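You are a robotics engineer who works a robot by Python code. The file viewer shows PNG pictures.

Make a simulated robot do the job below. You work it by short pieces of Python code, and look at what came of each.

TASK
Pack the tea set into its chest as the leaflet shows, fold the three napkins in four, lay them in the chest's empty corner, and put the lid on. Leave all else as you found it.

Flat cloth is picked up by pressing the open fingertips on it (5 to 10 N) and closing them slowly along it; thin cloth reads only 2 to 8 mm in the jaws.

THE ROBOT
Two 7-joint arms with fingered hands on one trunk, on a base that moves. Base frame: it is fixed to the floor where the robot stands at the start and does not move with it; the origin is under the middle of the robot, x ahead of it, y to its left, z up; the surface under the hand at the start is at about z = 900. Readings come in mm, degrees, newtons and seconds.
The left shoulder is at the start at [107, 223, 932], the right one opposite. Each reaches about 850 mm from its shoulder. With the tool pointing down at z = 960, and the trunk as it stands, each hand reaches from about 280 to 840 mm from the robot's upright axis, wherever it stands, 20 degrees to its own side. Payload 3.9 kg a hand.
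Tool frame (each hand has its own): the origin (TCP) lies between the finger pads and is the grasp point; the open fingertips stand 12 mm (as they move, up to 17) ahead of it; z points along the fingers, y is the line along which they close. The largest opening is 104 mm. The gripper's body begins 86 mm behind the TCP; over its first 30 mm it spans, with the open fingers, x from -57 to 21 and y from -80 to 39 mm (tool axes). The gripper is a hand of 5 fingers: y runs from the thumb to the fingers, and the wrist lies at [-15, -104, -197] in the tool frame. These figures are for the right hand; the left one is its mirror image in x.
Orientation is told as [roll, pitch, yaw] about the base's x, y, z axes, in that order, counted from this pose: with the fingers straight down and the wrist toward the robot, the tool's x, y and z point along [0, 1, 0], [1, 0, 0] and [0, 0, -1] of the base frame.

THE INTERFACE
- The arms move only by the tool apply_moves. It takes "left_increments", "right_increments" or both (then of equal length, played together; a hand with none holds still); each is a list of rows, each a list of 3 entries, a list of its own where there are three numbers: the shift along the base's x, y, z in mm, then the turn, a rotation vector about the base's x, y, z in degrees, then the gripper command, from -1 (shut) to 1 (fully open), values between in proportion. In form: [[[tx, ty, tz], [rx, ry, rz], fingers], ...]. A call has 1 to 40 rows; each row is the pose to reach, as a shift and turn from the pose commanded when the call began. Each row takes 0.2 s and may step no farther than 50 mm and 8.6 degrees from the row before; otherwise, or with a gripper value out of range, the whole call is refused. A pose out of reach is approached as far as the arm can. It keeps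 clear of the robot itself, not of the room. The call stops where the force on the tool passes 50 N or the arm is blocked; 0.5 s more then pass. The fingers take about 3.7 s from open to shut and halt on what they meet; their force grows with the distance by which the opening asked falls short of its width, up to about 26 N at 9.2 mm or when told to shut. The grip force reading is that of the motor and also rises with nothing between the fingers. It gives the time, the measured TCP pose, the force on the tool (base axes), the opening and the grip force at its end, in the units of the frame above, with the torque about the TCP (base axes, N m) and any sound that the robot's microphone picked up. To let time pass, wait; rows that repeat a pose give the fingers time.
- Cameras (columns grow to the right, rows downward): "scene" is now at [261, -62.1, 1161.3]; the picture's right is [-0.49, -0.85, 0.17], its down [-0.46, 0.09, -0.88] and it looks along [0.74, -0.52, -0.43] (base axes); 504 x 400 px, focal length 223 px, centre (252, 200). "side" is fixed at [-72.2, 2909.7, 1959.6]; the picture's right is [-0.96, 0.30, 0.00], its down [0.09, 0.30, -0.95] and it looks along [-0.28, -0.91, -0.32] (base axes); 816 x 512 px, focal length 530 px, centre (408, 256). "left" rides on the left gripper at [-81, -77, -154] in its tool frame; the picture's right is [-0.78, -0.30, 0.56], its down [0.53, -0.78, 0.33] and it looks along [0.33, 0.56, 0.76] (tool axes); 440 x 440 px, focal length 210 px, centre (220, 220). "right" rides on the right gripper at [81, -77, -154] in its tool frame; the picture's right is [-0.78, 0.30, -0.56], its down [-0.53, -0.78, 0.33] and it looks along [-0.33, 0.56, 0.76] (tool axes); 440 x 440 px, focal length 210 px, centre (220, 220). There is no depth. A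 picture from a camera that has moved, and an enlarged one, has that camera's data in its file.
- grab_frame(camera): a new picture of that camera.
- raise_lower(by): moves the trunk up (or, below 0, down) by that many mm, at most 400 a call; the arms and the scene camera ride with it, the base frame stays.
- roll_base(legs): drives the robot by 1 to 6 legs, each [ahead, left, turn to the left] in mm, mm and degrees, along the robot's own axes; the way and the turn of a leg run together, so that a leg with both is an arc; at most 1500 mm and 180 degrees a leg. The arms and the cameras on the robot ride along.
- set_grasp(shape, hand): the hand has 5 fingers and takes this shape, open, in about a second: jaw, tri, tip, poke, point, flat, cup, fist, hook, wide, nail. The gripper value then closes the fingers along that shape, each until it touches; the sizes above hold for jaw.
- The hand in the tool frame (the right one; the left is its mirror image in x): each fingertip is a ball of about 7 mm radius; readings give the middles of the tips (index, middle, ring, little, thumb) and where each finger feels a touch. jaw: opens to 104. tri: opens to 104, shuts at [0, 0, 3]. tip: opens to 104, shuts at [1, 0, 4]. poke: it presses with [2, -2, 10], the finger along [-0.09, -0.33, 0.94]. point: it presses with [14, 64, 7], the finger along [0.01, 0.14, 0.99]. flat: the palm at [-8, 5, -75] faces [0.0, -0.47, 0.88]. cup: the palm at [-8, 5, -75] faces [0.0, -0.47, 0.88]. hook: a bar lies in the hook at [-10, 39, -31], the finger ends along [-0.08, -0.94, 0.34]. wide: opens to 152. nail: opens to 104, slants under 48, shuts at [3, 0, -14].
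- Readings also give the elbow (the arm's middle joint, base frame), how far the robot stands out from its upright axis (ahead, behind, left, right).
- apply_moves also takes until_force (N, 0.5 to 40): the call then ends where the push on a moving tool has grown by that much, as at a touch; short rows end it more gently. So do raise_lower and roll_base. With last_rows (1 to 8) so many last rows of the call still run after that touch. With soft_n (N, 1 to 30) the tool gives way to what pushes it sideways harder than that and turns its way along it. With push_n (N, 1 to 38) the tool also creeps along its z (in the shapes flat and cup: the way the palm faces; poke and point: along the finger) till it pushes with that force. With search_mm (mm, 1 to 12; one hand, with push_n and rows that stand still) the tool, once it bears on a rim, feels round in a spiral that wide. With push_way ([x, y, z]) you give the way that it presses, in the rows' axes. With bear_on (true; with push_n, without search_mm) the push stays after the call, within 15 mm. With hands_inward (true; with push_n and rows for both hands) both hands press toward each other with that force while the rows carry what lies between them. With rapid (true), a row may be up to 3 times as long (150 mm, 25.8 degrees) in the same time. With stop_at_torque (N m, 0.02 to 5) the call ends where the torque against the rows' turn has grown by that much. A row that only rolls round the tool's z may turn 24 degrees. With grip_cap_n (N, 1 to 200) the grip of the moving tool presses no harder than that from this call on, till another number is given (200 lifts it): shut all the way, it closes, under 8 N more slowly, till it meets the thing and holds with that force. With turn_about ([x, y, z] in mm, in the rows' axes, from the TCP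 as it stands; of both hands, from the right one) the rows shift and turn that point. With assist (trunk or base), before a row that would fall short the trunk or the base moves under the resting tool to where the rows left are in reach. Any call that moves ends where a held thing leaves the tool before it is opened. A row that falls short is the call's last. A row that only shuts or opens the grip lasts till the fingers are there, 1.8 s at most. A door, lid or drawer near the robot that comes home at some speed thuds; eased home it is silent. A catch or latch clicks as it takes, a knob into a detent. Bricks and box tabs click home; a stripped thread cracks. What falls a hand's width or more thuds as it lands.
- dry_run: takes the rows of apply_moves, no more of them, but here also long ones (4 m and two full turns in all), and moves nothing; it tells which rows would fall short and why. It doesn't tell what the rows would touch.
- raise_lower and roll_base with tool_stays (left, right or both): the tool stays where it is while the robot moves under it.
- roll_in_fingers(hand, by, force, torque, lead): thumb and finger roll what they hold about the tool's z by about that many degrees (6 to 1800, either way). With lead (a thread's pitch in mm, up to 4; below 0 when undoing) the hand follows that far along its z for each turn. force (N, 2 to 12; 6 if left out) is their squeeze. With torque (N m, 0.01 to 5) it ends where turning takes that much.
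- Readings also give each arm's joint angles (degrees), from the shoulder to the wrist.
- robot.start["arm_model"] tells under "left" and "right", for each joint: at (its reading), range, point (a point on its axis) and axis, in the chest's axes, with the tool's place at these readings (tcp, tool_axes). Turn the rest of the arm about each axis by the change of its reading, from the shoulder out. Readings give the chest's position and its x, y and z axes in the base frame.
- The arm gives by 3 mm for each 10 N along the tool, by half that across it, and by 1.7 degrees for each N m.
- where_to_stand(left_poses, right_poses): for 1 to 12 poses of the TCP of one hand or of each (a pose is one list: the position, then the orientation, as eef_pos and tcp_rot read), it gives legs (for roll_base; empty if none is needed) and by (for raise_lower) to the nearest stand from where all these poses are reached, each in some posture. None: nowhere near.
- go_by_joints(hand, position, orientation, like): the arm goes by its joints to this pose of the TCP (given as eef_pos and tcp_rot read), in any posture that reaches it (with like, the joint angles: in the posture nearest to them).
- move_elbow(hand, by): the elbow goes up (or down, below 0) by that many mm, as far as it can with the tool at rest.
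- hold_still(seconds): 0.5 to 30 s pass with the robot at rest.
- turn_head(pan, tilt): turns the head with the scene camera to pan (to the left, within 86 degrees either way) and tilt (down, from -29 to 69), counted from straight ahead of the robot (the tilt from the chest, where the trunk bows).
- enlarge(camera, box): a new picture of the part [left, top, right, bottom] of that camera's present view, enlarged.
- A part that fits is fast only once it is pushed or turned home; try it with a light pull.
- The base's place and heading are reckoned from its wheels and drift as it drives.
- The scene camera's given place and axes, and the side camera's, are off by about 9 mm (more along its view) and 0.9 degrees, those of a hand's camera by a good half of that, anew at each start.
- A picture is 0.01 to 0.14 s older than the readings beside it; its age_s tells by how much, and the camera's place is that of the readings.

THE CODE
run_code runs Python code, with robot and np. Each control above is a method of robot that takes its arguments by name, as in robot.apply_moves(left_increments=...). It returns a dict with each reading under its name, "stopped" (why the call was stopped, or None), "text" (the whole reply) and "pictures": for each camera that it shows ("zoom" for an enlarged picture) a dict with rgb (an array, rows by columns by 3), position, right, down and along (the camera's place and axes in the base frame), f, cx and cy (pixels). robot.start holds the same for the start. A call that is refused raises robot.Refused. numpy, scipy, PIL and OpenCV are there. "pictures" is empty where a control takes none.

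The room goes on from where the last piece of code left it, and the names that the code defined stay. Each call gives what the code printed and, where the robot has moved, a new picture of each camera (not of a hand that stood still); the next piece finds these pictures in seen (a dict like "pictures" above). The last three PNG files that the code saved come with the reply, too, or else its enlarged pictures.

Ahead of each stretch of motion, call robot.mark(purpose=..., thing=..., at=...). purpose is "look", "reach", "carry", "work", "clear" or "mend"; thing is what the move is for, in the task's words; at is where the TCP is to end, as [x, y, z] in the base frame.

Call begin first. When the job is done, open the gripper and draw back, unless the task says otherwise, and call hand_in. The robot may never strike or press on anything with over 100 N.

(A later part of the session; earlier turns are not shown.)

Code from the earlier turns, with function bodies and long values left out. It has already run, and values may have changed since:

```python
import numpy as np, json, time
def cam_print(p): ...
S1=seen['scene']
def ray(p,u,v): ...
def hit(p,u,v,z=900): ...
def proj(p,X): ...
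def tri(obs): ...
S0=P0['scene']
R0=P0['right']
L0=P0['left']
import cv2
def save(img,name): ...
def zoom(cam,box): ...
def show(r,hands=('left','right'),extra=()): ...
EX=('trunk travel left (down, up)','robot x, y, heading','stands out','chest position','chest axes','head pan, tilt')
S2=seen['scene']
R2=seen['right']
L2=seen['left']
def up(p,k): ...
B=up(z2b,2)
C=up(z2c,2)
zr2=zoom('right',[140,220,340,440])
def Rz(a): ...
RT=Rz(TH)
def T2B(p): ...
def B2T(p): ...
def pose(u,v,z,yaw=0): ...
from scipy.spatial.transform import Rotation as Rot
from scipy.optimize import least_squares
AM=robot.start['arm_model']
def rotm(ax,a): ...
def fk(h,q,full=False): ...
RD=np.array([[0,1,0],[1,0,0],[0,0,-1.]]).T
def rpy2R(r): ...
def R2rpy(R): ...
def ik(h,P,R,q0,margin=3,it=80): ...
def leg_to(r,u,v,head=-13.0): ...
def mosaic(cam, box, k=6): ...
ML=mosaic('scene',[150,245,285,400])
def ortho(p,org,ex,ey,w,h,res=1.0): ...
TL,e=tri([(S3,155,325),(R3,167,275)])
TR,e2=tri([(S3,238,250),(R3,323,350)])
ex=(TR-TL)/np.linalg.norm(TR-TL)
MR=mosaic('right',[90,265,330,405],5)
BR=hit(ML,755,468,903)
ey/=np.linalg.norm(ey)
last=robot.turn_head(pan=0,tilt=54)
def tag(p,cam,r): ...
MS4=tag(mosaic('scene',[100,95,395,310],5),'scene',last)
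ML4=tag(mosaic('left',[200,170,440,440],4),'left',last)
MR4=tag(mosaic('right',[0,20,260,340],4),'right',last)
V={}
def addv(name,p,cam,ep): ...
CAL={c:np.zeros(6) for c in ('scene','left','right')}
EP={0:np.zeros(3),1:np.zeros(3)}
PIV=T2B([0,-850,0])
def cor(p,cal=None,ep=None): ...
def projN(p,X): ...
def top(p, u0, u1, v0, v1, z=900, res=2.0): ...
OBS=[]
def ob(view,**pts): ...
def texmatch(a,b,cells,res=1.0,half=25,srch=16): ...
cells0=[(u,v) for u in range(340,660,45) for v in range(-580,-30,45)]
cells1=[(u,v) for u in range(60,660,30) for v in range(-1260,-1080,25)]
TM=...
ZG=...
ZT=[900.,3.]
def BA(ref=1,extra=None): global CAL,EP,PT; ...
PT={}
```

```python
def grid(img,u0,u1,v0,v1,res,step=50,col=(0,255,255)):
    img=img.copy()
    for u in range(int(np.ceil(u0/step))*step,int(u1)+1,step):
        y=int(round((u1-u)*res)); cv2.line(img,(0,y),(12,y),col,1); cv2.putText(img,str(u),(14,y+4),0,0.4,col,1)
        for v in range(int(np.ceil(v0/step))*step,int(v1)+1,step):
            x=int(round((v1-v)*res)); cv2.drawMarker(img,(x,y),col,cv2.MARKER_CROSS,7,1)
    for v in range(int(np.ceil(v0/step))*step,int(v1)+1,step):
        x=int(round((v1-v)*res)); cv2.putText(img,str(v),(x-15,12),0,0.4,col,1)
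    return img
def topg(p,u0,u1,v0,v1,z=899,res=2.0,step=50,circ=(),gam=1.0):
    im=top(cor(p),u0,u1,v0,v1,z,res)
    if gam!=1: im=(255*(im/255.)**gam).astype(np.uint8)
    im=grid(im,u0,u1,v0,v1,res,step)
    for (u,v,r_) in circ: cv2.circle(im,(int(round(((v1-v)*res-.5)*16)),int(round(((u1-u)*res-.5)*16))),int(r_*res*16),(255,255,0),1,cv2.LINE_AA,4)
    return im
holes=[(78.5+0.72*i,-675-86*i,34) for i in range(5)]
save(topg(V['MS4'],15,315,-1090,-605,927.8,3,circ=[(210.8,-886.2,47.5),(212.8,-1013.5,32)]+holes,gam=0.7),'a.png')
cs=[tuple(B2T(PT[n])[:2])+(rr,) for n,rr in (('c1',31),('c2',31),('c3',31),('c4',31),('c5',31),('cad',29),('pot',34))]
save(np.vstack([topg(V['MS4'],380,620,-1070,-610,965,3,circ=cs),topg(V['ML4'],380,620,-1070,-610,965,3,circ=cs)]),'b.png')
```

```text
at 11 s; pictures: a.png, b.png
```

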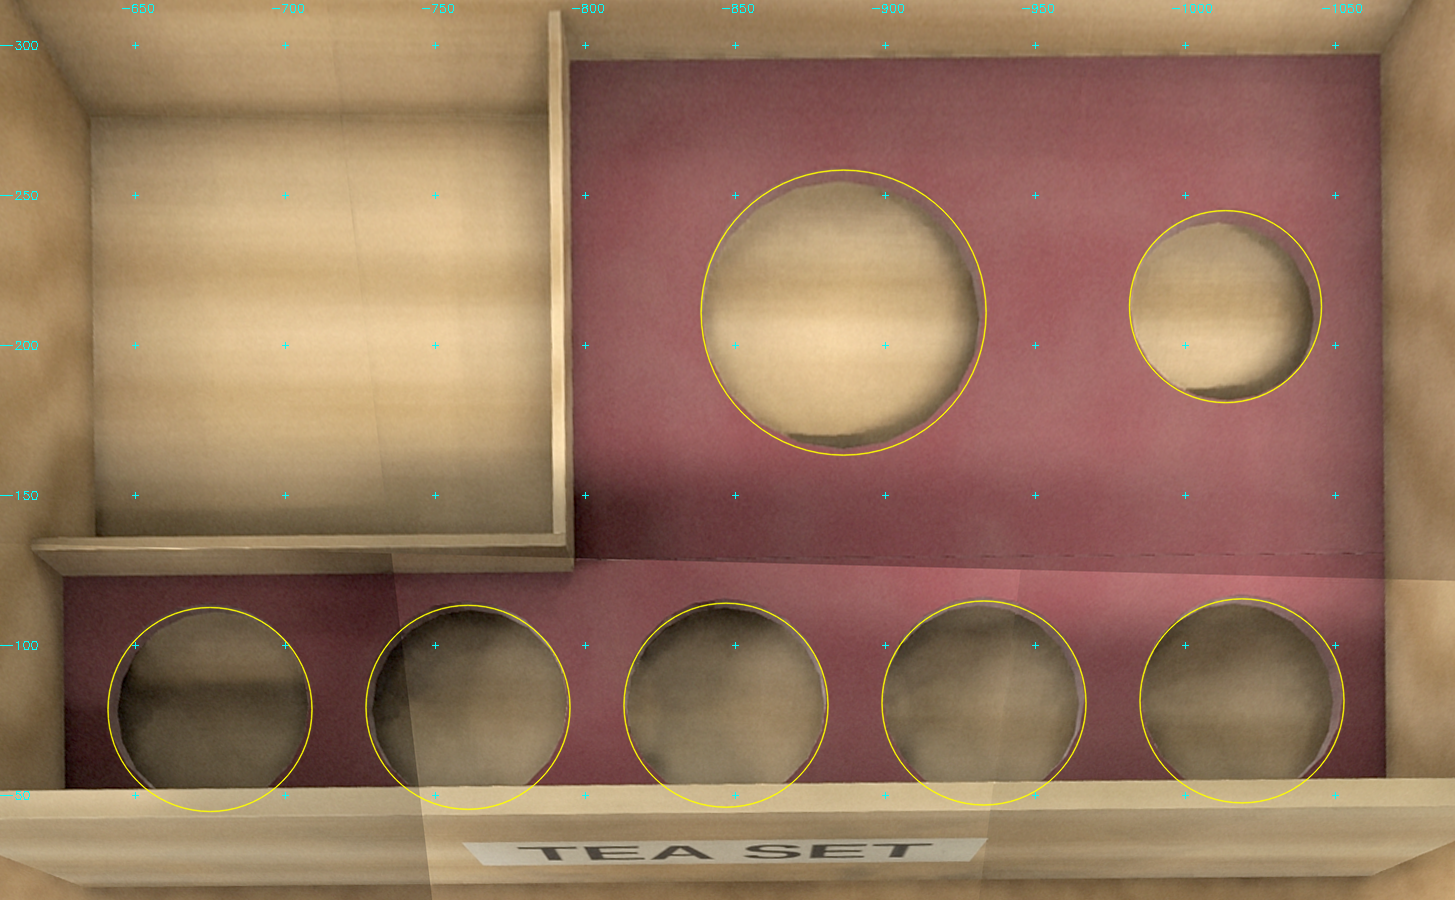

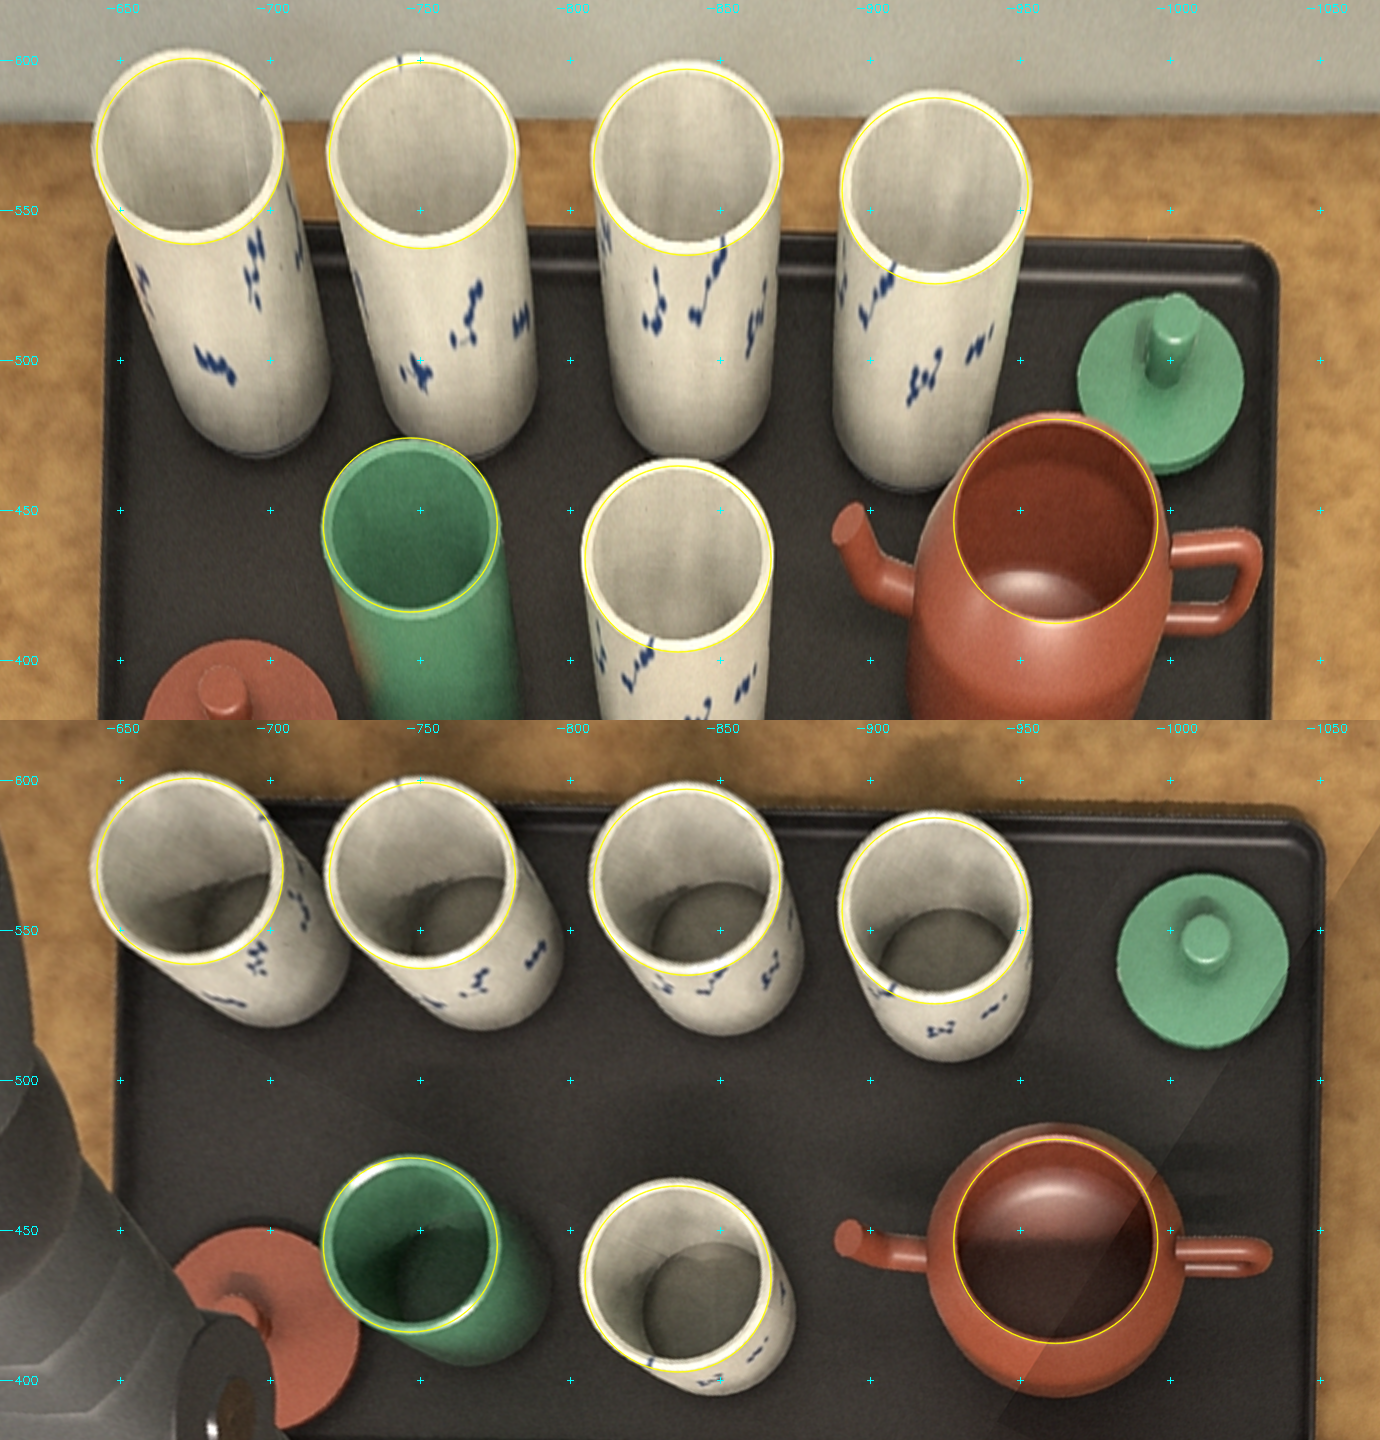

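```python
def mask_red(im):
    f=im.astype(np.float32); return ((f[...,0]>1.45*f[...,1])&(f[...,0]>45))
def mask_green(im):
    f=im.astype(np.float32); return ((f[...,1]>1.2*f[...,0])&(f[...,1]>28))
def mask_white(im):
    f=im.astype(np.float32); return (f.min(2)>70)&(f[...,0]<1.3*f[...,2])
from scipy import ndimage as ndi
def hull(views,mf,c,zs,rmax=60):
    ms=[(cor(V[v]),ndi.binary_fill_holes(ndi.binary_closing(mf(V[v]['rgb']),iterations=3))) for v in views]; a=np.linspace(0,2*np.pi,72,endpoint=False); out=[]
    for z in zs:
        row=[]
        for p,m in ms:
            best=0
            for r_ in np.arange(2,rmax,0.5):
                X=np.array([T2B([c[0]+r_*np.cos(t),c[1]+r_*np.sin(t),z]) for t in a]); uv=np.clip(projN(p,X).astype(int),0,[m.shape[1]-1,m.shape[0]-1])
                if m[uv[:,1],uv[:,0]].mean()<0.96: break
                best=r_
            row.append(best)
        print(z,row)
hull(['MS4','ML4','MR4'],mask_red,(446.4,-962),range(900,970,4))
def crop(p,X,half,k=3):
    uv=proj(cor(p),X); x,y=int(uv[0]),int(uv[1]); im=cv2.copyMakeBorder(p['rgb'],half,half,half,half,cv2.BORDER_CONSTANT)
    return cv2.resize(im[y:y+2*half,x:x+2*half],None,fx=k,fy=k,interpolation=cv2.INTER_CUBIC)
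save(np.hstack([crop(V['MS4'],T2B([446,-962,935]),120,3),crop(V['MR4'],T2B([446,-962,935]),120,3)]),'a.png')
save(np.hstack([crop(V['MS4'],T2B([429,-669,915]),70,4),crop(V['MS4'],T2B([562,-1015,915]),70,4),crop(V['S2b'],T2B([429,-669,915]),140,2)]),'b.png')
zs=zoom('side',[100,228,160,262]); save(zs['rgb'],'c.png')
```

```text
900 [np.float64(27.5), np.float64(40.5), np.float64(33.5)]
904 [np.float64(31.5), np.float64(41.0), np.float64(35.5)]
908 [np.float64(36.0), np.float64(42.0), np.float64(38.0)]
912 [np.float64(39.5), np.float64(42.5), np.float64(40.5)]
916 [np.float64(43.0), np.float64(43.0), np.float64(43.0)]
920 [np.float64(43.5), np.float64(43.5), np.float64(43.5)]
924 [np.float64(43.5), np.float64(44.0), np.float64(43.5)]
928 [np.float64(44.0), np.float64(44.5), np.float64(44.0)]
932 [np.float64(44.0), np.float64(44.5), np.float64(44.0)]
936 [np.float64(44.5), np.float64(44.5), np.float64(44.0)]
940 [np.float64(45.0), np.float64(44.0), np.float64(43.5)]
944 [np.float64(44.0), np.float64(43.0), np.float64(42.5)]
948 [np.float64(42.5), np.float64(42.0), np.float64(41.0)]
952 [np.float64(41.0), np.float64(40.5), np.float64(40.0)]
956 [np.float64(39.0), np.float64(39.0), np.float64(38.5)]
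960 [np.float64(37.5), np.float64(38.0), np.float64(36.5)]
964 [np.float64(35.5), np.float64(37.0), np.float64(33.0)]
968 [np.float64(31.0), np.float64(35.5), np.float64(30.0)]
Traceback (most recent call last):
  File "code18", line 25, in <module>
    save(np.hstack([crop(V['MS4'],T2B([429,-669,915]),70,4),crop(V['MS4'],T2B([562,-1015,915]),70,4),crop(V['S2b'],T2B([429,-669,915]),140,2)]),'b.png')
         ~~~~~~~~~^^^^^^^^^^^^^^^^^^^^^^^^^^^^^^^^^^^^^^^^^^^^^^^^^^^^^^^^^^^^^^^^^^^^^^^^^^^^^^^^^^^^^^^^^^^^^^^^^^^^^^^^^^^^^^^^^^^^^^^^^^^^^
ValueError: all the input array dimensions except for the concatenation axis must match exactly, but along dimension 0, the array at index 0 has size 560 and the array at index 2 has size 222
at 11 s; pictures: a.png
```

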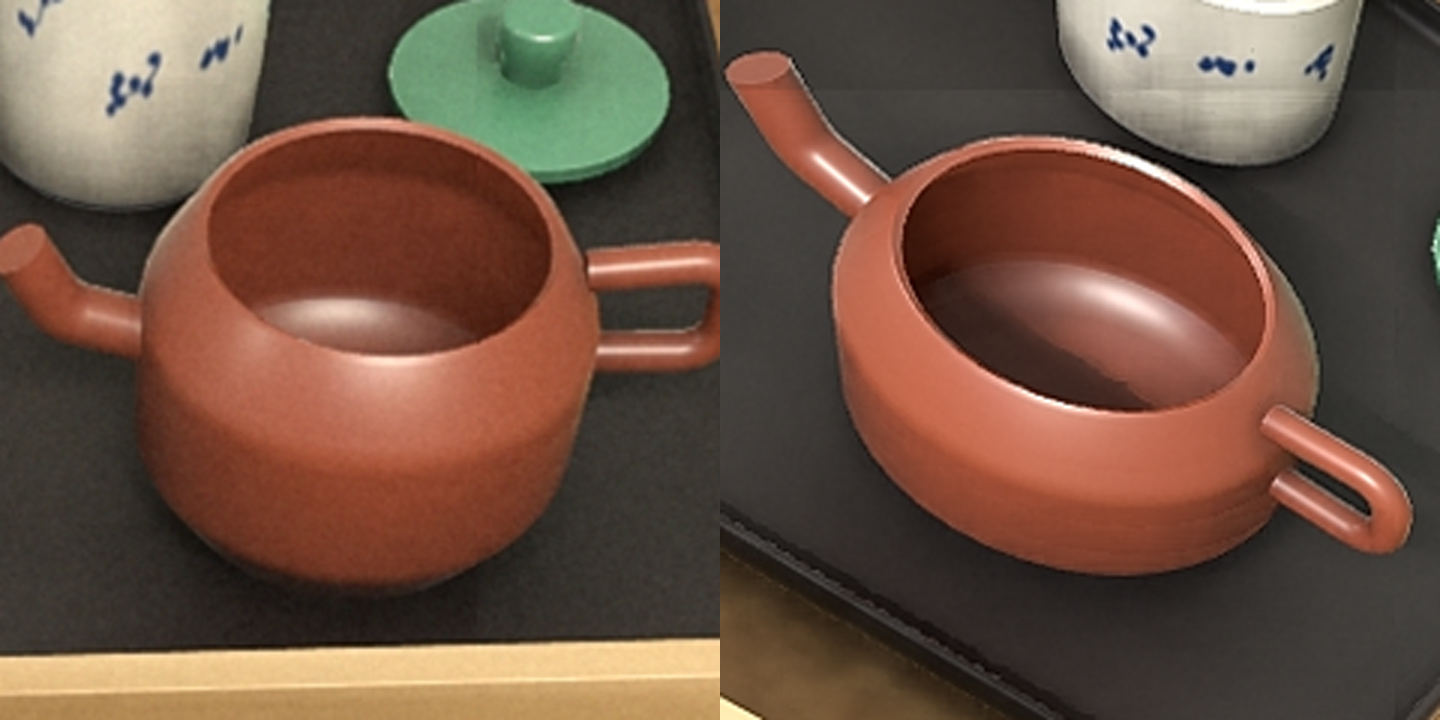

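```python
from scipy.spatial.transform import Slerp
def RTool(yaw=0,pitch=0,roll=0):
    # orientation from table-frame angles; pitch>0: fingers lean ahead (own heading), roll about own heading
    return RT@Rz(np.radians(yaw))@rotm([0,1,0],np.radians(-pitch))@rotm([1,0,0],np.radians(roll))@RD
def W(u,v,z,yaw=0,g=None,pitch=0,roll=0): return dict(p=T2B([u,v,z]),R=RTool(yaw,pitch,roll),g=g)
CMD={h:dict(p=np.array(last[h+'_eef_pos']),R=rpy2R(last[h+'_tcp_rot']),g=1.0) for h in ('left','right')}
def sync(r,hands=('left','right')):
    for h in hands: CMD[h]['p']=np.array(r[h+'_eef_pos']); CMD[h]['R']=rpy2R(r[h+'_tcp_rot'])
def gw(w): return float(np.clip(2*w/104-1,-1,1))
def path(start,wps,step=40,astep=7.5,rnd=25,ease=(True,True),n=None,gstep=0.13):
    # dense polyline with rounded corners, resampled in rows
    K=[dict(start)]
    for w in wps:
        w=dict(w); 
        if w.get('g') is None: w['g']=K[-1]['g']
        K.append(w)
    P=[];Q=[];G=[];S=[]
    for a,b in zip(K[:-1],K[1:]):
        st=b.get('step',step); ang=np.degrees(Rot.from_matrix(b['R']@a['R'].T).magnitude())
        T=max(np.linalg.norm(b['p']-a['p'])/st,ang/astep,abs(b['g']-a['g'])/gstep,1e-3); m=max(2,int(T*20))
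        sl=Slerp([0,1],Rot.from_matrix([a['R'],b['R']])); t=np.arange(m)/m
        P+=list(a['p']+np.outer(t,b['p']-a['p'])); Q+=list(sl(t).as_quat()); G+=list(a['g']+t*(b['g']-a['g']))
    P.append(K[-1]['p']); Q.append(Rot.from_matrix(K[-1]['R']).as_quat()); G.append(K[-1]['g'])
    P=np.array(P);Q=np.array(Q);G=np.array(G)
    for i in range(1,len(Q)):
        if Q[i]@Q[i-1]<0: Q[i]=-Q[i]
    A_=np.c_[P,Q,G]; sg=12 if rnd else 0
    if sg:
        pad=3*sg; A_=ndi.gaussian_filter1d(np.vstack([np.repeat(A_[:1],pad,0),A_,np.repeat(A_[-1:],pad,0)]),sg,axis=0,mode='nearest')[pad-sg:len(A_)+pad+sg]
    N=n or max(1,int(np.ceil((len(A_)-1)/20)))
    idx=np.linspace(0,len(A_)-1,N+1)[1:]; out=[]
    for x in idx:
        i=min(int(x),len(A_)-2); a=A_[i]+(x-i)*(A_[i+1]-A_[i]); out.append(dict(p=a[:3],R=Rot.from_quat(a[3:7]).as_matrix(),g=a[7]))
    out[-1]=dict(p=K[-1]['p'],R=K[-1]['R'],g=K[-1]['g']); return out
def rows(start,ps):
    out=[]; prev=np.zeros(3)
    for w in ps:
        rv=Rot.from_matrix(w['R']@start['R'].T).as_rotvec(degrees=True); a=np.linalg.norm(rv)
        if a>1e-6:
            alt=rv*(a-360)/a
            if np.linalg.norm(alt-prev)<np.linalg.norm(rv-prev): rv=alt
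        prev=rv; out.append([[round(float(x),2) for x in w['p']-start['p']],[round(float(x),3) for x in rv],round(float(np.clip(w['g'],-1,1)),3)])
    return out
def plan(left=None,right=None,**pk):
    d={h:w for h,w in (('left',left),('right',right)) if w}
    ps={h:path(CMD[h],w,**pk) for h,w in d.items()}; N=max(len(p) for p in ps.values())
    return {h:path(CMD[h],w,**{**pk,'n':N}) for h,w in d.items()}
def dry(left=None,right=None,**pk):
    ps=plan(left,right,**pk); N=len(next(iter(ps.values())))
    if N>40: ps=plan(left,right,**{**pk,'n':40})
    r=robot.dry_run(**{h+'_increments':rows(CMD[h],p) for h,p in ps.items()}); print(N,'rows:',r['text']); return r
def simik(h,ps,r=None,q=None):
    r=r or last; Rc=np.array(r['chest axes']).T; pc=np.array(r['chest position']); q=np.array(r[h+'_joint angles']) if q is None else q; out=[]
    for w in ps:
        q,e=ik(h,Rc.T@(w['p']-pc),Rc.T@w['R'],q); pts=fk(h,q,True)[2]; out.append((q.copy(),e,B2T(Rc@pts[3]+pc)))
    return out
for y0,sgn in ((-30,1),(-45,1),(0,1)):
    wps=[W(446,-962,1040,y0),W(446,-962,941,y0),W(446,-962,1070,y0),W(330,-925,1070,y0+90*sgn),W(211,-886,1070,y0+180*sgn),W(211,-886,945,y0+180*sgn)]
    o=simik('right',path(CMD['right'],wps))
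    print(y0,sgn,'maxerr',max(x[1] for x in o))
    for x in o[::6]+o[-1:]: print('   ',x[0],round(x[1],1),x[2])
    dry(right=wps)
```

```text
-30 1 maxerr 100.02331049133568
    [ 16.4 123.4  24.6 100.6 120.  -83.6  23.4] 0.0 [ -174.7 -1338.7  1389.5]
    [-15.9 144.   30.8 111.3 104.3 -56.1  67.4] 0.0 [  -44.9 -1257.2  1457.3]
    [-63.  144.   63.7 101.5  68.7 -63.6  98. ] 66.1 [  110.8 -1255.5  1314.7]
    [-63.  144.   64.9 100.8  68.9 -62.8  96.9] 74.5 [  110.8 -1255.3  1315.1]
    [-63.  144.   67.3 102.9  76.5 -51.8  59.4] 19.5 [  110.6 -1255.1  1315.8]
    [-63.  143.   66.9 100.4 111.3 -42.9  -3.7] 0.0 [  107.6 -1259.9  1314.4]
    [-63.  144.   66.4  98.9 141.7 -54.1 -60.8] 15.1 [  110.7 -1255.2  1315.5]
    [-63.  144.   68.8 105.5 146.4 -67.1 -93.9] 54.5 [  110.5 -1254.9  1316.3]
    [ -63.   144.    51.8  113.   144.5  -48.9 -107. ] 84.1 [  111.1 -1257.3  1310.9]
47 rows: right hand would fall short: row 10, 11, 12, 13, 14, 15, 16, 17, 18, 19, 20, 21, 22, 32, 33, 34, 35, 36, 37, 38, 39, 40 (row 10: joint 1, 2 at its end (1 is at the shoulder); short by 37.0 mm and 2.0 degrees; another posture of the arm reaches the last pose; with assist the robot looks for a place from which the rows are in reach)
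right fingertips at the last pose, as now bent (base frame): [[341.0, -774.0, 943.0], [352.0, -761.0, 942.0], [363.0, -748.0, 946.0], [375.0, -739.0, 965.0], [430.0, -849.0, 944.0]]
-45 1 maxerr 115.3055103537678
    [ 16.5 123.6  24.4 100.7 119.9 -83.6  23.9] 0.0 [ -175.2 -1338.1  1390.3]
    [-18.4 144.   34.8 110.9 101.4 -62.7  76.4] 0.1 [  -33.9 -1256.6  1453.6]
    [-63.  144.   64.6 101.8  70.7 -69.4 109.2] 82.6 [  110.8 -1255.4  1315. ]
    [-63.  144.   65.9 101.1  70.8 -68.8 108.7] 91.6 [  110.7 -1255.2  1315.4]
    [-63.  144.   68.2 105.7  71.  -59.2  76.8] 32.4 [  110.6 -1255.   1316.1]
    [-63.  142.6  68.6 105.6  93.4 -45.2  25. ] 0.0 [  106.4 -1261.5  1314.4]
    [-63.  144.   67.4 101.5 132.8 -48.9 -41. ] 0.3 [  110.6 -1255.1  1315.9]
    [-63.  144.   68.2 105.8 145.8 -61.3 -81.3] 36.6 [  110.6 -1255.   1316.1]
    [-63.  144.   50.3 113.4 146.2 -42.3 -96.3] 68.4 [  111.1 -1257.6  1310.5]
47 rows: right hand would fall short: row 9, 10, 11, 12, 13, 14, 15, 16, 17, 18, 19, 20, 21, 22, 23, 34, 35, 36, 37, 38, 39, 40 (row 9: joint 1, 2 at its end (1 is at the shoulder); short by 15.0 mm and 1.0 degrees; another posture of the arm reaches the last pose; with assist the robot looks for a place from which the rows are in reach)
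right fingertips at the last pose, as now bent (base frame): [[351.0, -763.0, 943.0], [365.0, -753.0, 942.0], [380.0, -744.0, 946.0], [393.0, -738.0, 965.0], [418.0, -859.0, 944.0]]
0 1 maxerr 113.1765859608472
    [ 16.2 123.1  24.8 100.3 120.3 -83.7  22.2] 0.0 [ -173.9 -1339.9  1388. ]
    [-14.5 140.5  28.4 110.8 110.  -48.8  47.6] 0.0 [  -54.1 -1273.7  1447.7]
    [-63.  144.   61.7  98.5  72.  -49.9  70.7] 37.1 [  110.9 -1255.8  1314. ]
    [-63.  144.   62.9  97.6  72.9 -48.6  68.4] 45.0 [  110.9 -1255.6  1314.4]
    [-63.  144.   64.6  94.5 103.8 -40.7  10. ] 9.9 [  110.8 -1255.4  1315. ]
    [-63.  144.   63.8  92.2 139.8 -49.9 -53.2] 17.4 [  110.8 -1255.5  1314.7]
    [-63.  144.   66.5  96.8 147.5 -65.8 -89.6] 50.0 [  110.7 -1255.2  1315.6]
    [ -63.   144.    71.3  106.8  142.3  -77.8 -116.4] 88.0 [  110.3 -1254.7  1317.2]
    [ -63.   144.    55.2  114.1  136.6  -60.1 -126.4] 113.2 [  111.1 -1256.7  1312. ]
47 rows: right hand would fall short: row 11, 12, 13, 14, 15, 16, 17, 18, 19, 20, 27, 28, 29, 30, 31, 32, 33, 34, 35, 36, 37, 38, 39, 40 (row 11: joint 1, 2 at its end (1 is at the shoulder); short by 36.0 mm and 0.0 degrees; another posture of the arm reaches the last pose; with assist the robot looks for a place from which the rows are in reach)
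right fingertips at the last pose, as now bent (base frame): [[329.0, -802.0, 943.0], [332.0, -785.0, 942.0], [336.0, -769.0, 946.0], [341.0, -754.0, 965.0], [445.0, -822.0, 944.0]]
at 11 s; pictures: scene, side
```

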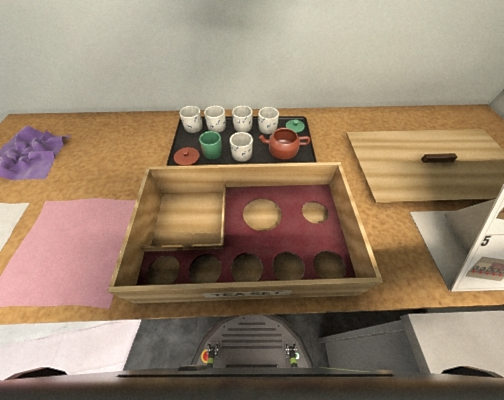

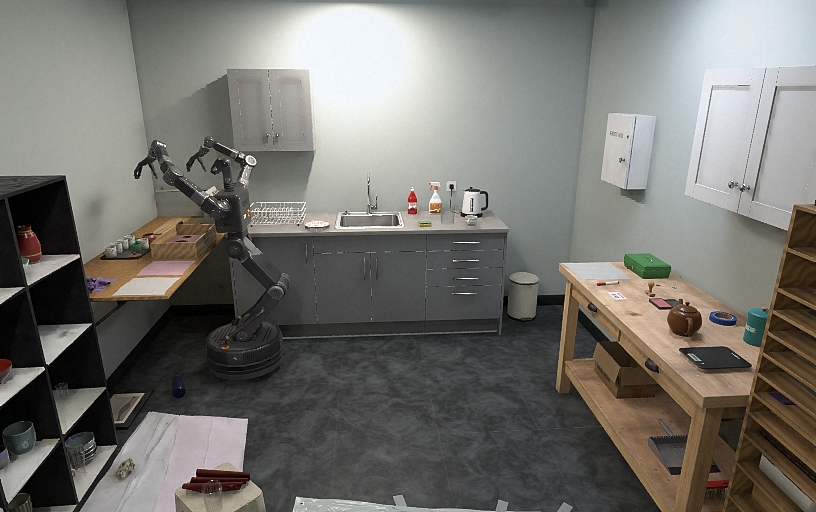

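```python
rng=np.random.default_rng(0)
def sols(h,w,r=None,n=60,chest=None):
    r=r or last; Rc=np.array(r['chest axes']).T; pc=np.array(r['chest position'])
    if chest is not None: pc,Rc=chest
    lo,hi=np.array(AM[h]['range']).T; out=[]
    for i in range(n):
        q,e=ik(h,Rc.T@(w['p']-pc),Rc.T@w['R'],lo+(hi-lo)*rng.uniform(.1,.9,7),it=60)
        if e<1:
            pts=fk(h,q,True)[2]; out.append((q,np.minimum(q-lo,hi-q).min(),B2T(Rc@pts[3]+pc)))
    return out
def psols(h,w,k=8,**kw):
    o=sols(h,w,**kw); o=[x for x in o if x[0][1]<100]; o.sort(key=lambda x:(np.sign(x[0][5]),x[2][2]))
    for x in o[::max(1,len(o)//k)]: print('   ',np.round(x[0]),'m',round(x[1]),'elbow',np.round(x[2]))
    return o
for w,n in ((W(446,-962,941,-30),'pick -30'),(W(446,-962,941,0),'pick 0'),(W(211,-886,945,150),'place 150'),(W(211,-886,1070,150),'above 150')):
    print(n); psols('right',w)
for w,n in ((W(446,-962,941,30),'L pick 30'),(W(211,-886,945,-150),'L place -150')):
    print(n); psols('left',w)
```

```text
pick -30
    [ 45. -13. -13.  79. -27. -96.  37.] m 10 elbow [  98. -999.  985.]
    [ 44. -19.  -6.  79. -34. -93.  32.] m 4 elbow [  89. -969.  988.]
    [ 44. -20.  -5.  79. -35. -92.  31.] m 3 elbow [  88. -964.  989.]
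    [ 60.  11. -52.  79.  15. -99.  69.] m 16 elbow [  145. -1128.  1045.]
    [ 87.  19. -95.  79.  50. -84.  93.] m 31 elbow [  175. -1169.  1177.]
    [ 110.    9. -133.   79.   77.  -60.  106.] m 14 elbow [  175. -1116.  1295.]
    [  44.  -20.   -5.   79.  145.   92. -149.] m 3 elbow [  88. -965.  989.]
    [ 109.   10. -132.   79. -104.   61.  -74.] m 15 elbow [  176. -1120.  1290.]
pick 0
    [ 43.  -8. -10.  85.  -6. -90.   9.] m 15 elbow [   93. -1028.   973.]
    [ 44.  -3. -16.  85.  -0. -91.  15.] m 20 elbow [   98. -1055.   975.]
    [ 42. -19.   3.  85. -18. -88.  -2.] m 4 elbow [  83. -972.  980.]
    [ 42. -20.   4.  85. -19. -88.  -3.] m 3 elbow [  82. -967.  982.]
    [ 51.  12. -36.  85.  18. -88.  33.] m 27 elbow [  118. -1134.  1006.]
    [ 54.  15. -42.  85.  22. -86.  37.] m 29 elbow [  124. -1152.  1021.]
    [ 65.  24. -61.  85.  35. -80.  50.] m 35 elbow [  139. -1194.  1074.]
    [  93.   27. -104.   85.   57.  -59.   70.] m 43 elbow [  160. -1210.  1206.]
    [  83.   28.  -88.   85. -130.   67. -117.] m 34 elbow [  155. -1215.  1158.]
    [  98.   26. -112.   85. -119.   55. -107.] m 35 elbow [  162. -1203.  1231.]
    [ 116.   12. -144.   85. -104.   33.  -95.] m 3 elbow [  161. -1135.  1324.]
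place 150
    [  57.   14.  -51.   90.   94. -112.  -79.] m 3 elbow [  133. -1145.  1031.]
    [  64.   19.  -62.   90.  101. -103.  -80.] m 12 elbow [  145. -1169.  1067.]
    [ 71.  22. -72.  90. 108. -96. -82.] m 19 elbow [  154. -1182.  1099.]
    [ 57.  15. -52.  90. -86. 112. 101.] m 3 elbow [  133. -1147.  1033.]
    [ 62.  18. -60.  90. -80. 105. 100.] m 10 elbow [  142. -1164.  1058.]
    [ 76.  23. -79.  90. -68.  91.  96.] m 24 elbow [  159. -1188.  1123.]
    [ 79.  23. -83.  90. -65.  88.  95.] m 27 elbow [  162. -1190.  1138.]
    [  93.   22. -104.   90.  -50.   76.   87.] m 39 elbow [  170. -1186.  1209.]
    [ 104.   19. -119.   90.  -37.   68.   78.] m 28 elbow [  171. -1167.  1263.]
    [ 119.    5. -144.   90.   -6.   60.   56.] m 3 elbow [  159. -1097.  1343.]
above 150
    [  77.   17.  -57.   90.  114. -110.  -70.] m 5 elbow [  171. -1159.  1132.]
    [  83.   20.  -66.   90.  119. -103.  -73.] m 12 elbow [  172. -1175.  1163.]
    [ 74.  16. -54.  90. -68. 112. 111.] m 3 elbow [  171. -1152.  1121.]
    [ 74.  16. -54.  90. -68. 112. 111.] m 3 elbow [  171. -1152.  1121.]
    [ 75.  16. -54.  90. -68. 112. 111.] m 3 elbow [  171. -1152.  1122.]
    [ 79.  19. -61.  90. -64. 106. 109.] m 9 elbow [  172. -1168.  1147.]
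    [ 87.  22. -73.  90. -57.  99. 104.] m 16 elbow [  171. -1183.  1187.]
    [ 92.  23. -80.  90. -52.  95. 101.] m 20 elbow [  169. -1189.  1212.]
    [ 123.   17. -123.   90.  -19.   76.   75.] m 24 elbow [  137. -1157.  1361.]
L pick 30
    [ 74. -20. -65.  39.  18. -92.  83.] m 3 elbow [ 162. -762. 1120.]
    [ 74. -20. -65.  39.  19. -92.  83.] m 3 elbow [ 162. -762. 1120.]
    [ 74. -20. -65.  39.  19. -91.  83.] m 3 elbow [ 162. -762. 1121.]
    [ 74. -20. -65.  39.  19. -91.  83.] m 3 elbow [ 162. -762. 1121.]
    [ 74. -20. -65.  39.  19. -91.  83.] m 3 elbow [ 162. -762. 1121.]
    [ 77. -19. -72.  39.  27. -90.  85.] m 4 elbow [ 166. -759. 1132.]
    [  90.  -19. -106.   39.   64.  -81.   95.] m 4 elbow [ 175. -758. 1190.]
    [  89.  -19. -104.   39. -119.   82.  -85.] m 4 elbow [ 175. -757. 1185.]
    [  93.  -20. -115.   39. -107.   77.  -84.] m 3 elbow [ 173. -762. 1204.]
L place -150
    [  56.    5.  -49.   85.   87. -112.  -75.] m 3 elbow [ 149. -620. 1021.]
    [  62.    9.  -59.   85.   95. -104.  -75.] m 11 elbow [ 164. -598. 1049.]
    [ 70.  13. -71.  85. 104. -95. -77.] m 20 elbow [ 179. -578. 1089.]
    [ 90.  15. -99.  85. 127. -76. -86.] m 37 elbow [ 198. -569. 1189.]
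    [ 102.   11. -116.   85.  143.  -66.  -96.] m 21 elbow [ 197. -587. 1251.]
    [ 58.   7. -53.  85. -90. 109. 105.] m 6 elbow [ 155. -610. 1031.]
    [ 58.   7. -53.  85. -90. 109. 105.] m 6 elbow [ 155. -610. 1032.]
    [ 67.  12. -66.  85. -79.  98. 104.] m 17 elbow [ 174. -584. 1074.]
    [ 76.  15. -79.  85. -70.  89. 101.] m 26 elbow [ 187. -571. 1117.]
    [ 78.  15. -83.  85. -67.  86. 100.] m 29 elbow [ 190. -568. 1131.]
    [ 101.   12. -115.   85.  -38.   67.   85.] m 32 elbow [ 197. -586. 1248.]
at 11 s; pictures: none, as the robot has not moved
```

```python
LEAF=np.array([[32+(182-32)*s,-1259-433*t,899+(1168-899)*s] for s in np.linspace(0,1,20) for t in np.linspace(0,1,20)]+[[230-(230-150)*s,-1280,899+200*s] for s in np.linspace(0,1,8)])
def armpts(h,q,r=None):
    r=r or last; Rc=np.array(r['chest axes']).T; pc=np.array(r['chest position']); P,Rt,pts,_=fk(h,q,True)
    return [B2T(Rc@x+pc) for x in (pts[1],pts[3],pts[5],P,P+Rt@[81 if h=='right' else -81,-77,-154])]
def leafdist(h,q,r=None):
    s,e,w,t,c=armpts(h,q,r); X=np.vstack([np.linspace(s,e,8),np.linspace(e,w,8),np.linspace(w,t,5),[c]])
    return np.linalg.norm(X[:,None]-LEAF[None],axis=2).min()
def simshow(h,wps,q=None,start=None,every=5,r=None):
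    o=simik(h,path(start or CMD[h],wps),q=q,r=r); lo,hi=np.array(AM[h]['range']).T
    print(h,'maxerr %.1f'%max(x[1] for x in o),'min margin %.0f'%min(np.minimum(x[0]-lo,hi-x[0]).min() for x in o),'leaf %.0f'%min(leafdist(h,x[0],r) for x in o))
    if every:
        for x in o[::every]+o[-1:]: print('   ',np.round(x[0]),round(x[1],1),np.round(x[2]))
    return o[-1][0]
def qat(h,w,q0): return simik(h,[w],q=np.array(q0,float))[0]
st=W(440,-962,1060,-30,g=1)
for q0 in ([115,15,-120,79,75,-70,100],[105,20,-105,79,65,-75,95]):
    q,e,el=qat('right',st,q0); print(q,e,el)
    q2=simshow('right',[W(446,-962,941,-30),W(446,-962,1060,-30),W(330,-925,1070,60),W(211,-886,1060,150),W(211,-886,945,150),W(211,-886,1060,150),W(380,-980,1080,60),W(562,-1015,1020,0),W(562,-1015,925,0),W(562,-1015,1030,0),W(213,-1013,1050,20),W(213,-1013,985,20)],q=q,start=st)
    qa=np.array(last['right_joint angles']); print('joint way: leaf',min(leafdist('right',qa+(q-qa)*t) for t in np.linspace(0,1,20)))
    for t in np.linspace(0,1,6): print('     ',[np.round(x) for x in armpts('right',qa+(q-qa)*t)[1:4]])
st=W(430,-660,1110,-10,g=1)
for q0 in ([100,20,-90,79,65,-75,60],last['left_joint angles']):
    q,e,el=qat('left',st,q0); print(q,e,el)
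    q2=simshow('left',[W(445,-747,1020,-10),W(445,-747,955,-10),W(445,-747,1080,-10),W(213,-1013,1080,-35),W(213,-1013,958,-35),W(213,-1013,1060,-35),W(429,-669,1040,-10),W(429,-669,925,-10),W(429,-669,1050,-10),W(211,-886,1050,-30),W(211,-886,990,-30)],q=q,start=st)
```

```text
[ 116.7   15.6 -119.    81.3   80.   -73.7   95. ] 0.006213464152369337 [  154.9 -1149.4  1331.2]
right maxerr 0.5 min margin 5 leaf 72
    [ 115.   15. -120.   82.   78.  -72.   97.] 0.5 [  159. -1148.  1322.]
    [ 114.   15. -120.   80.   78.  -72.   96.] 0.0 [  160. -1147.  1320.]
    [ 118.   27. -117.   96.   77.  -57.   70.] 0.0 [  131. -1212.  1331.]
    [ 115.   37. -111.  101.   94.  -46.   24.] 0.0 [  112. -1258.  1308.]
    [106.  38. -99.  98. 117. -55. -27.] 0.0 [  119. -1266.  1268.]
    [100.  32. -91.  93. 129. -73. -61.] 0.0 [  143. -1237.  1245.]
    [ 96.  24. -90.  91. 131. -87. -84.] 0.0 [  167. -1194.  1226.]
    [ 96.  24. -90.  91. 131. -88. -83.] 0.0 [  166. -1195.  1230.]
    [100.  34. -91.  89. 130. -76. -64.] 0.0 [  139. -1244.  1244.]
    [105.  40. -97.  88. 121. -60. -36.] 0.0 [  116. -1272.  1262.]
    [ 109.   35. -109.   79.  105.  -47.    1.] 0.0 [  128. -1248.  1281.]
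    [ 104.   16. -119.   50.   96.  -46.   34.] 0.1 [  176. -1151.  1261.]
    [ 104.   16. -120.   50.   95.  -47.   37.] 0.0 [  176. -1150.  1265.]
    [ 125.   39. -128.  108.   76.  -46.   63.] 0.0 [   85. -1270.  1341.]
    [ 129.   53. -132.  139.   57.  -51.   77.] 0.0 [   32. -1327.  1321.]
    [ 125.   52. -133.  139.   51.  -51.   80.] 0.0 [   40. -1326.  1309.]
joint way: leaf 37.056866417445036
      [array([ -177., -1337.,  1392.]), array([   62., -1251.,  1556.]), array([  166., -1239.,  1359.])]
      [array([ -169., -1391.,  1271.]), array([   89., -1396.,  1431.]), array([  200., -1326.,  1250.])]
      [array([  -83., -1394.,  1181.]), array([  196., -1387.,  1300.]), array([  284., -1269.,  1132.])]
      [array([   37., -1347.,  1167.]), array([  310., -1244.,  1246.]), array([  358., -1121.,  1065.])]
      [array([  130., -1260.,  1229.]), array([  354., -1057.,  1248.]), array([ 394., -993., 1037.])]
      [array([  155., -1149.,  1331.]), array([ 342., -923., 1257.]), array([ 440., -962., 1060.])]
[ 108.    19.  -105.2   81.3   69.9  -83.    92.4] 0.008527193791104866 [  165.2 -1166.9  1288.3]
right maxerr 0.5 min margin 5 leaf 67
    [ 106.   19. -106.   82.   68.  -82.   94.] 0.5 [  168. -1167.  1279.]
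    [ 106.   19. -106.   80.   68.  -81.   93.] 0.0 [  169. -1165.  1277.]
    [ 109.   30. -103.   96.   71.  -67.   67.] 0.0 [  140. -1227.  1285.]
    [106.  38. -98. 101.  87. -54.  24.] 0.0 [  119. -1266.  1268.]
    [ 99.  39. -90.  98. 111. -60. -24.] 0.0 [  123. -1268.  1240.]
    [ 94.  32. -84.  93. 124. -77. -58.] 0.0 [  146. -1236.  1221.]
    [ 91.  24. -84.  91. 127. -91. -81.] 0.0 [  168. -1193.  1203.]
    [ 92.  24. -83.  91. 127. -91. -81.] 0.0 [  168. -1193.  1208.]
    [ 95.  34. -84.  89. 125. -79. -61.] 0.0 [  142. -1243.  1222.]
    [ 99.  40. -88.  88. 115. -64. -33.] 0.0 [  119. -1273.  1238.]
    [102.  36. -98.  79.  97. -53.   3.] 0.0 [  131. -1254.  1253.]
    [  99.   18. -106.   49.   85.  -52.   34.] 0.1 [  177. -1160.  1239.]
    [ 100.   18. -107.   50.   84.  -52.   37.] 0.0 [  177. -1159.  1242.]
    [ 113.   44. -112.  108.   72.  -57.   59.] 0.0 [   91. -1291.  1289.]
    [ 114.   58. -115.  139.   58.  -60.   70.] 0.0 [   32. -1345.  1267.]
    [ 111.   58. -117.  139.   53.  -59.   72.] 0.0 [   37. -1344.  1258.]
joint way: leaf 34.17531005655939
      [array([ -177., -1337.,  1392.]), array([   62., -1251.,  1556.]), array([  166., -1239.,  1359.])]
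      [array([ -169., -1390.,  1276.]), array([   86., -1392.,  1440.]), array([  195., -1332.,  1254.])]
      [array([  -91., -1396.,  1184.]), array([  184., -1396.,  1313.]), array([  271., -1296.,  1133.])]
      [array([   23., -1354.,  1156.]), array([  299., -1271.,  1251.]), array([  351., -1166.,  1060.])]
      [array([  122., -1273.,  1200.]), array([  354., -1085.,  1250.]), array([  398., -1033.,  1037.])]
      [array([  165., -1167.,  1288.]), array([ 342., -923., 1257.]), array([ 440., -962., 1060.])]
[102.1  44.9 -86.5  92.   74.2 -72.2  41. ] 0.34788777587560826 [ 121.6 -414.4 1247.4]
left maxerr 0.5 min margin 17 leaf 230
    [101.  43. -87.  92.  73. -71.  43.] 0.5 [ 128. -421. 1243.]
    [ 91.  33. -93.  89.  60. -63.  55.] 0.0 [ 164. -471. 1197.]
    [100.  28. -88.  98.  68. -74.  58.] 0.0 [ 173. -497. 1248.]
    [102.   9. -87. 106.  67. -78.  71.] 0.0 [ 196. -604. 1264.]
    [ 94.   1. -96. 106.  55. -74.  79.] 0.0 [ 202. -647. 1215.]
    [100.  19. -90. 111.  64. -76.  70.] 0.0 [ 190. -547. 1249.]
    [ 98.  40. -91. 104.  66. -69.  55.] 0.0 [ 140. -435. 1231.]
    [ 88.  45. -96.  94.  58. -56.  52.] 0.0 [ 126. -415. 1184.]
    [ 99.  44. -91. 106.  67. -69.  54.] 0.0 [ 127. -418. 1232.]
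    [101.  28. -90. 125.  64. -77.  74.] 0.0 [ 173. -496. 1248.]
    [ 94.  23. -96. 126.  53. -77.  81.] 0.0 [ 187. -525. 1216.]
[ 106.    44.9  -92.2   91.9 -103.4   69.3 -138.2] 0.12837594988763726 [ 118.5 -414.4 1261.9]
left maxerr 0.5 min margin 17 leaf 230
    [ 105.   43.  -93.   92. -105.   68. -136.] 0.5 [ 125. -421. 1258.]
    [  94.   33.  -98.   89. -118.   60. -123.] 0.0 [ 165. -472. 1213.]
    [ 104.   28.  -93.   98. -110.   71. -120.] 0.0 [ 169. -497. 1266.]
    [ 106.    9.  -91.  106. -111.   75. -107.] 0.0 [ 191. -603. 1284.]
    [  98.    1.  -99.  106. -123.   70.  -99.] 0.0 [ 200. -649. 1236.]
    [ 104.   19.  -94.  111. -114.   72. -108.] 0.0 [ 186. -547. 1270.]
    [ 102.   40.  -97.  104. -112.   65. -123.] 0.0 [ 138. -436. 1249.]
    [  92.   44. -102.   94. -120.   53. -126.] 0.0 [ 128. -417. 1200.]
    [ 103.   44.  -97.  106. -111.   65. -125.] 0.0 [ 125. -419. 1250.]
    [ 105.   28.  -95.  125. -115.   74. -104.] 0.0 [ 169. -497. 1270.]
    [  99.   22. -100.  126. -126.   73.  -96.] 0.0 [ 186. -528. 1238.]
at 11 s; pictures: none, as the robot has not moved
```

```python
def hyp(u,v,head=-13.0,dz=0,r=None):
    r=r or last; x,y,h=r['robot x, y, heading']; Rr=Rz(np.radians(head-h)); q=dict(r)
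    q['chest position']=T2B([u,v,dz])+Rr@(np.array(r['chest position'])-[x,y,0]); q['chest axes']=(Rr@np.array(r['chest axes']).T).T; return q
H=hyp(-135,-755)
st=W(440,-962,1070,-30,g=1)
q=simik('right',[st],r=H,q=np.array([112,18,-112,79,72,-75,98.]))[0][0]; print(q)
qa=np.array(last['right_joint angles']); print('joint way: leaf',min(leafdist('right',qa+(q-qa)*t,H) for t in np.linspace(0,1,20)))
q2=simshow('right',[W(446,-962,941,-30),W(446,-962,1060,-30),W(330,-925,1070,60),W(211,-886,1060,150),W(211,-886,945,150),W(211,-886,1060,150),W(380,-980,1080,60),W(562,-1015,1020,0),W(562,-1015,925,0),W(562,-1015,1030,0),W(213,-1013,1050,0),W(213,-1013,985,0)],q=q,start=st,r=H,every=8)
st=W(430,-700,1110,-10,g=1)
for q0 in ([100,20,-90,79,65,-75,60],last['left_joint angles']):
    q=simik('left',[st],r=H,q=np.array(q0,float))[0][0]
    q2=simshow('left',[W(445,-747,1020,-20),W(445,-747,955,-20),W(445,-747,1080,-20),W(213,-1013,1080,-40),W(213,-1013,958,-40),W(213,-1013,1060,-40),W(429,-669,1040,-10),W(429,-669,925,-10),W(429,-669,1050,-10),W(211,-886,1050,-30),W(211,-886,990,-30)],q=q,start=st,r=H,every=8)
    H2=hyp(-235,-755)
    for hv,yw in ((-675,-45),(-761,-58),(-847,-58)):
        print('  hole',hv,simik('left',[W(80,hv,1060,yw),W(80,hv,968,yw)],r=H2,q=q2)[-1])
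for hv,yw in ((-1019,45),(-933,58),(-847,58)):
    print('  hole',hv,simik('right',[W(80,hv,1060,yw),W(80,hv,968,yw)],r=H2,q=np.array([100,50,-100,130,60,-60,40.]))[-1])
for h,c,yw in (('left',(570,-673),-12),('left',(568,-751),-18),('right',(566,-839),12),('right',(556,-922),5)):
    print(h,c,simik(h,[W(*c,968,yw)],r=H,q=np.array([100,20,-100,50,80,-60,40.]))[-1])
```

```text
[ 116.6   33.9 -115.    92.5   73.   -76.6   90. ]
joint way: leaf 73.02170207481853
right maxerr 13.9 min margin 3 leaf 96
    [ 115.   34. -116.   93.   71.  -75.   92.] 0.0 [  147. -1146.  1308.]
    [ 117.   40. -115.   99.   71.  -68.   78.] 0.0 [  126. -1173.  1309.]
    [ 114.   54. -108.  107.  100.  -50.    5.] 0.0 [   76. -1234.  1278.]
    [104.  51. -96. 101. 130. -72. -60.] 0.0 [  101. -1220.  1249.]
    [ 94.  41. -97. 102. 128. -85. -93.] 0.0 [  145. -1178.  1211.]
    [102.  48. -95.  96. 133. -82. -74.] 0.0 [  113. -1210.  1247.]
    [ 109.   54. -103.   90.  118.  -59.  -30.] 0.0 [   83. -1232.  1263.]
    [ 105.   30. -119.   58.   95.  -44.   29.] 0.0 [  170. -1128.  1263.]
    [ 121.   45. -128.   95.   79.  -48.   55.] 0.0 [  100. -1200.  1312.]
    [  99.   77. -103.  141.   55.  -70.   70.] 13.7 [  -26. -1293.  1212.]
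    [  99.   77. -103.  141.   55.  -70.   70.] 13.7 [  -26. -1293.  1212.]
left maxerr 0.5 min margin 8 leaf 239
    [101.  26. -88.  89.  69. -74.  55.] 0.4 [ 187. -410. 1253.]
    [ 99.  18. -88.  86.  69. -70.  50.] 0.0 [ 202. -450. 1246.]
    [102. -14. -87.  89.  66. -75.  68.] 0.0 [ 195. -629. 1259.]
    [101.  -2. -90.  97.  65. -75.  71.] 0.0 [ 209. -564. 1253.]
    [ 97.  32. -93.  96.  63. -69.  60.] 0.0 [ 176. -378. 1229.]
    [100.  29. -92. 104.  64. -73.  65.] 0.0 [ 182. -394. 1243.]
    [ 96.   4. -96. 114.  54. -78.  87.] 0.0 [ 214. -533. 1225.]
    [ 96.   4. -96. 114.  54. -78.  87.] 0.0 [ 214. -533. 1225.]
  hole -675 (array([  97.6,   50. , -105.7,  141. ,   54.3,  -56.8,   57.4]), 6.590648350737437, array([  12.8, -294. , 1219.7]))
  hole -761 (array([ 92.5,  34.1, -99.5, 133.6,  56. , -57.4,  52.1]), 0.013946579911589044, array([  70.2, -365.5, 1203.1]))
  hole -847 (array([ 92.7,  16.6, -98.7, 123.4,  55. , -60.5,  59.6]), 0.005034969879276331, array([ 106.9, -458.2, 1205.5]))
left maxerr 0.5 min margin 7 leaf 239
    [ 106.   25.  -95.   89. -107.   70. -123.] 0.4 [ 183. -410. 1275.]
    [ 104.   18.  -94.   86. -106.   66. -128.] 0.0 [ 198. -450. 1269.]
    [ 107.  -14.  -91.   89. -109.   70. -110.] 0.0 [ 190. -629. 1284.]
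    [ 106.   -2.  -94.   97. -112.   70. -107.] 0.0 [ 204. -565. 1280.]
    [ 103.   31. -101.   96. -113.   64. -118.] 0.0 [ 174. -381. 1254.]
    [ 105.   28.  -99.  104. -113.   68. -112.] 0.0 [ 178. -396. 1270.]
    [ 102.    3. -101.  114. -123.   73.  -89.] 0.0 [ 210. -538. 1257.]
    [ 102.    3. -101.  114. -123.   73.  -89.] 0.0 [ 210. -538. 1257.]
  hole -675 (array([ 105.5,   48.1, -114.2,  141. , -126.7,   52.1, -118.4]), 6.596125830206035, array([  15.4, -300.8, 1249.2]))
  hole -761 (array([  99.4,   32.8, -106.4,  133.6, -124.4,   52.2, -123.5]), 0.02008506159657973, array([  71.6, -371.6, 1235.3]))
  hole -847 (array([  98.8,   15.4, -104.1,  123.4, -124.4,   55.2, -116. ]), 0.008064592132990236, array([ 106.2, -464.4, 1237.8]))
  hole -1019 (array([  99.4,   91.7, -107. ,  137.6,   82.5,  -47. ,    1.3]), 0.00554609385424312, array([ -206.5, -1305.6,  1199.5]))
  hole -933 (array([  96.8,   74.9, -105.2,  138.8,   78.6,  -45.4,    8.1]), 0.014036859060750705, array([ -112.6, -1289.3,  1208.6]))
  hole -847 (array([  94.4,   55.8, -102.6,  139.4,   63.5,  -49.5,   34.1]), 0.01872434487067023, array([  -16.2, -1238.5,  1209.9]))
left (570, -673) (array([  91.7,   12.2, -100.1,   46.7,   79.4,  -49.5,   29.8]), 0.032350227500233114, array([ 211.7, -483.2, 1199.5]))
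left (568, -751) (array([ 90.3,   0.9, -98.1,  35.9,  82.3, -49.5,  22.6]), 0.49978525723951506, array([ 214.7, -547.5, 1192.2]))
right (566, -839) (array([  91.7,   12.4, -100.1,   47.9,   79.3,  -49.3,   30.4]), 0.033629422182724494, array([  208.8, -1030.2,  1201.4]))
right (556, -922) (array([  93.4,   23.9, -102.3,   58.3,   75.8,  -49.7,   37.9]), 0.435651457378204, array([  191.8, -1093.7,  1209.6]))
at 11 s; pictures: none, as the robot has not moved
```

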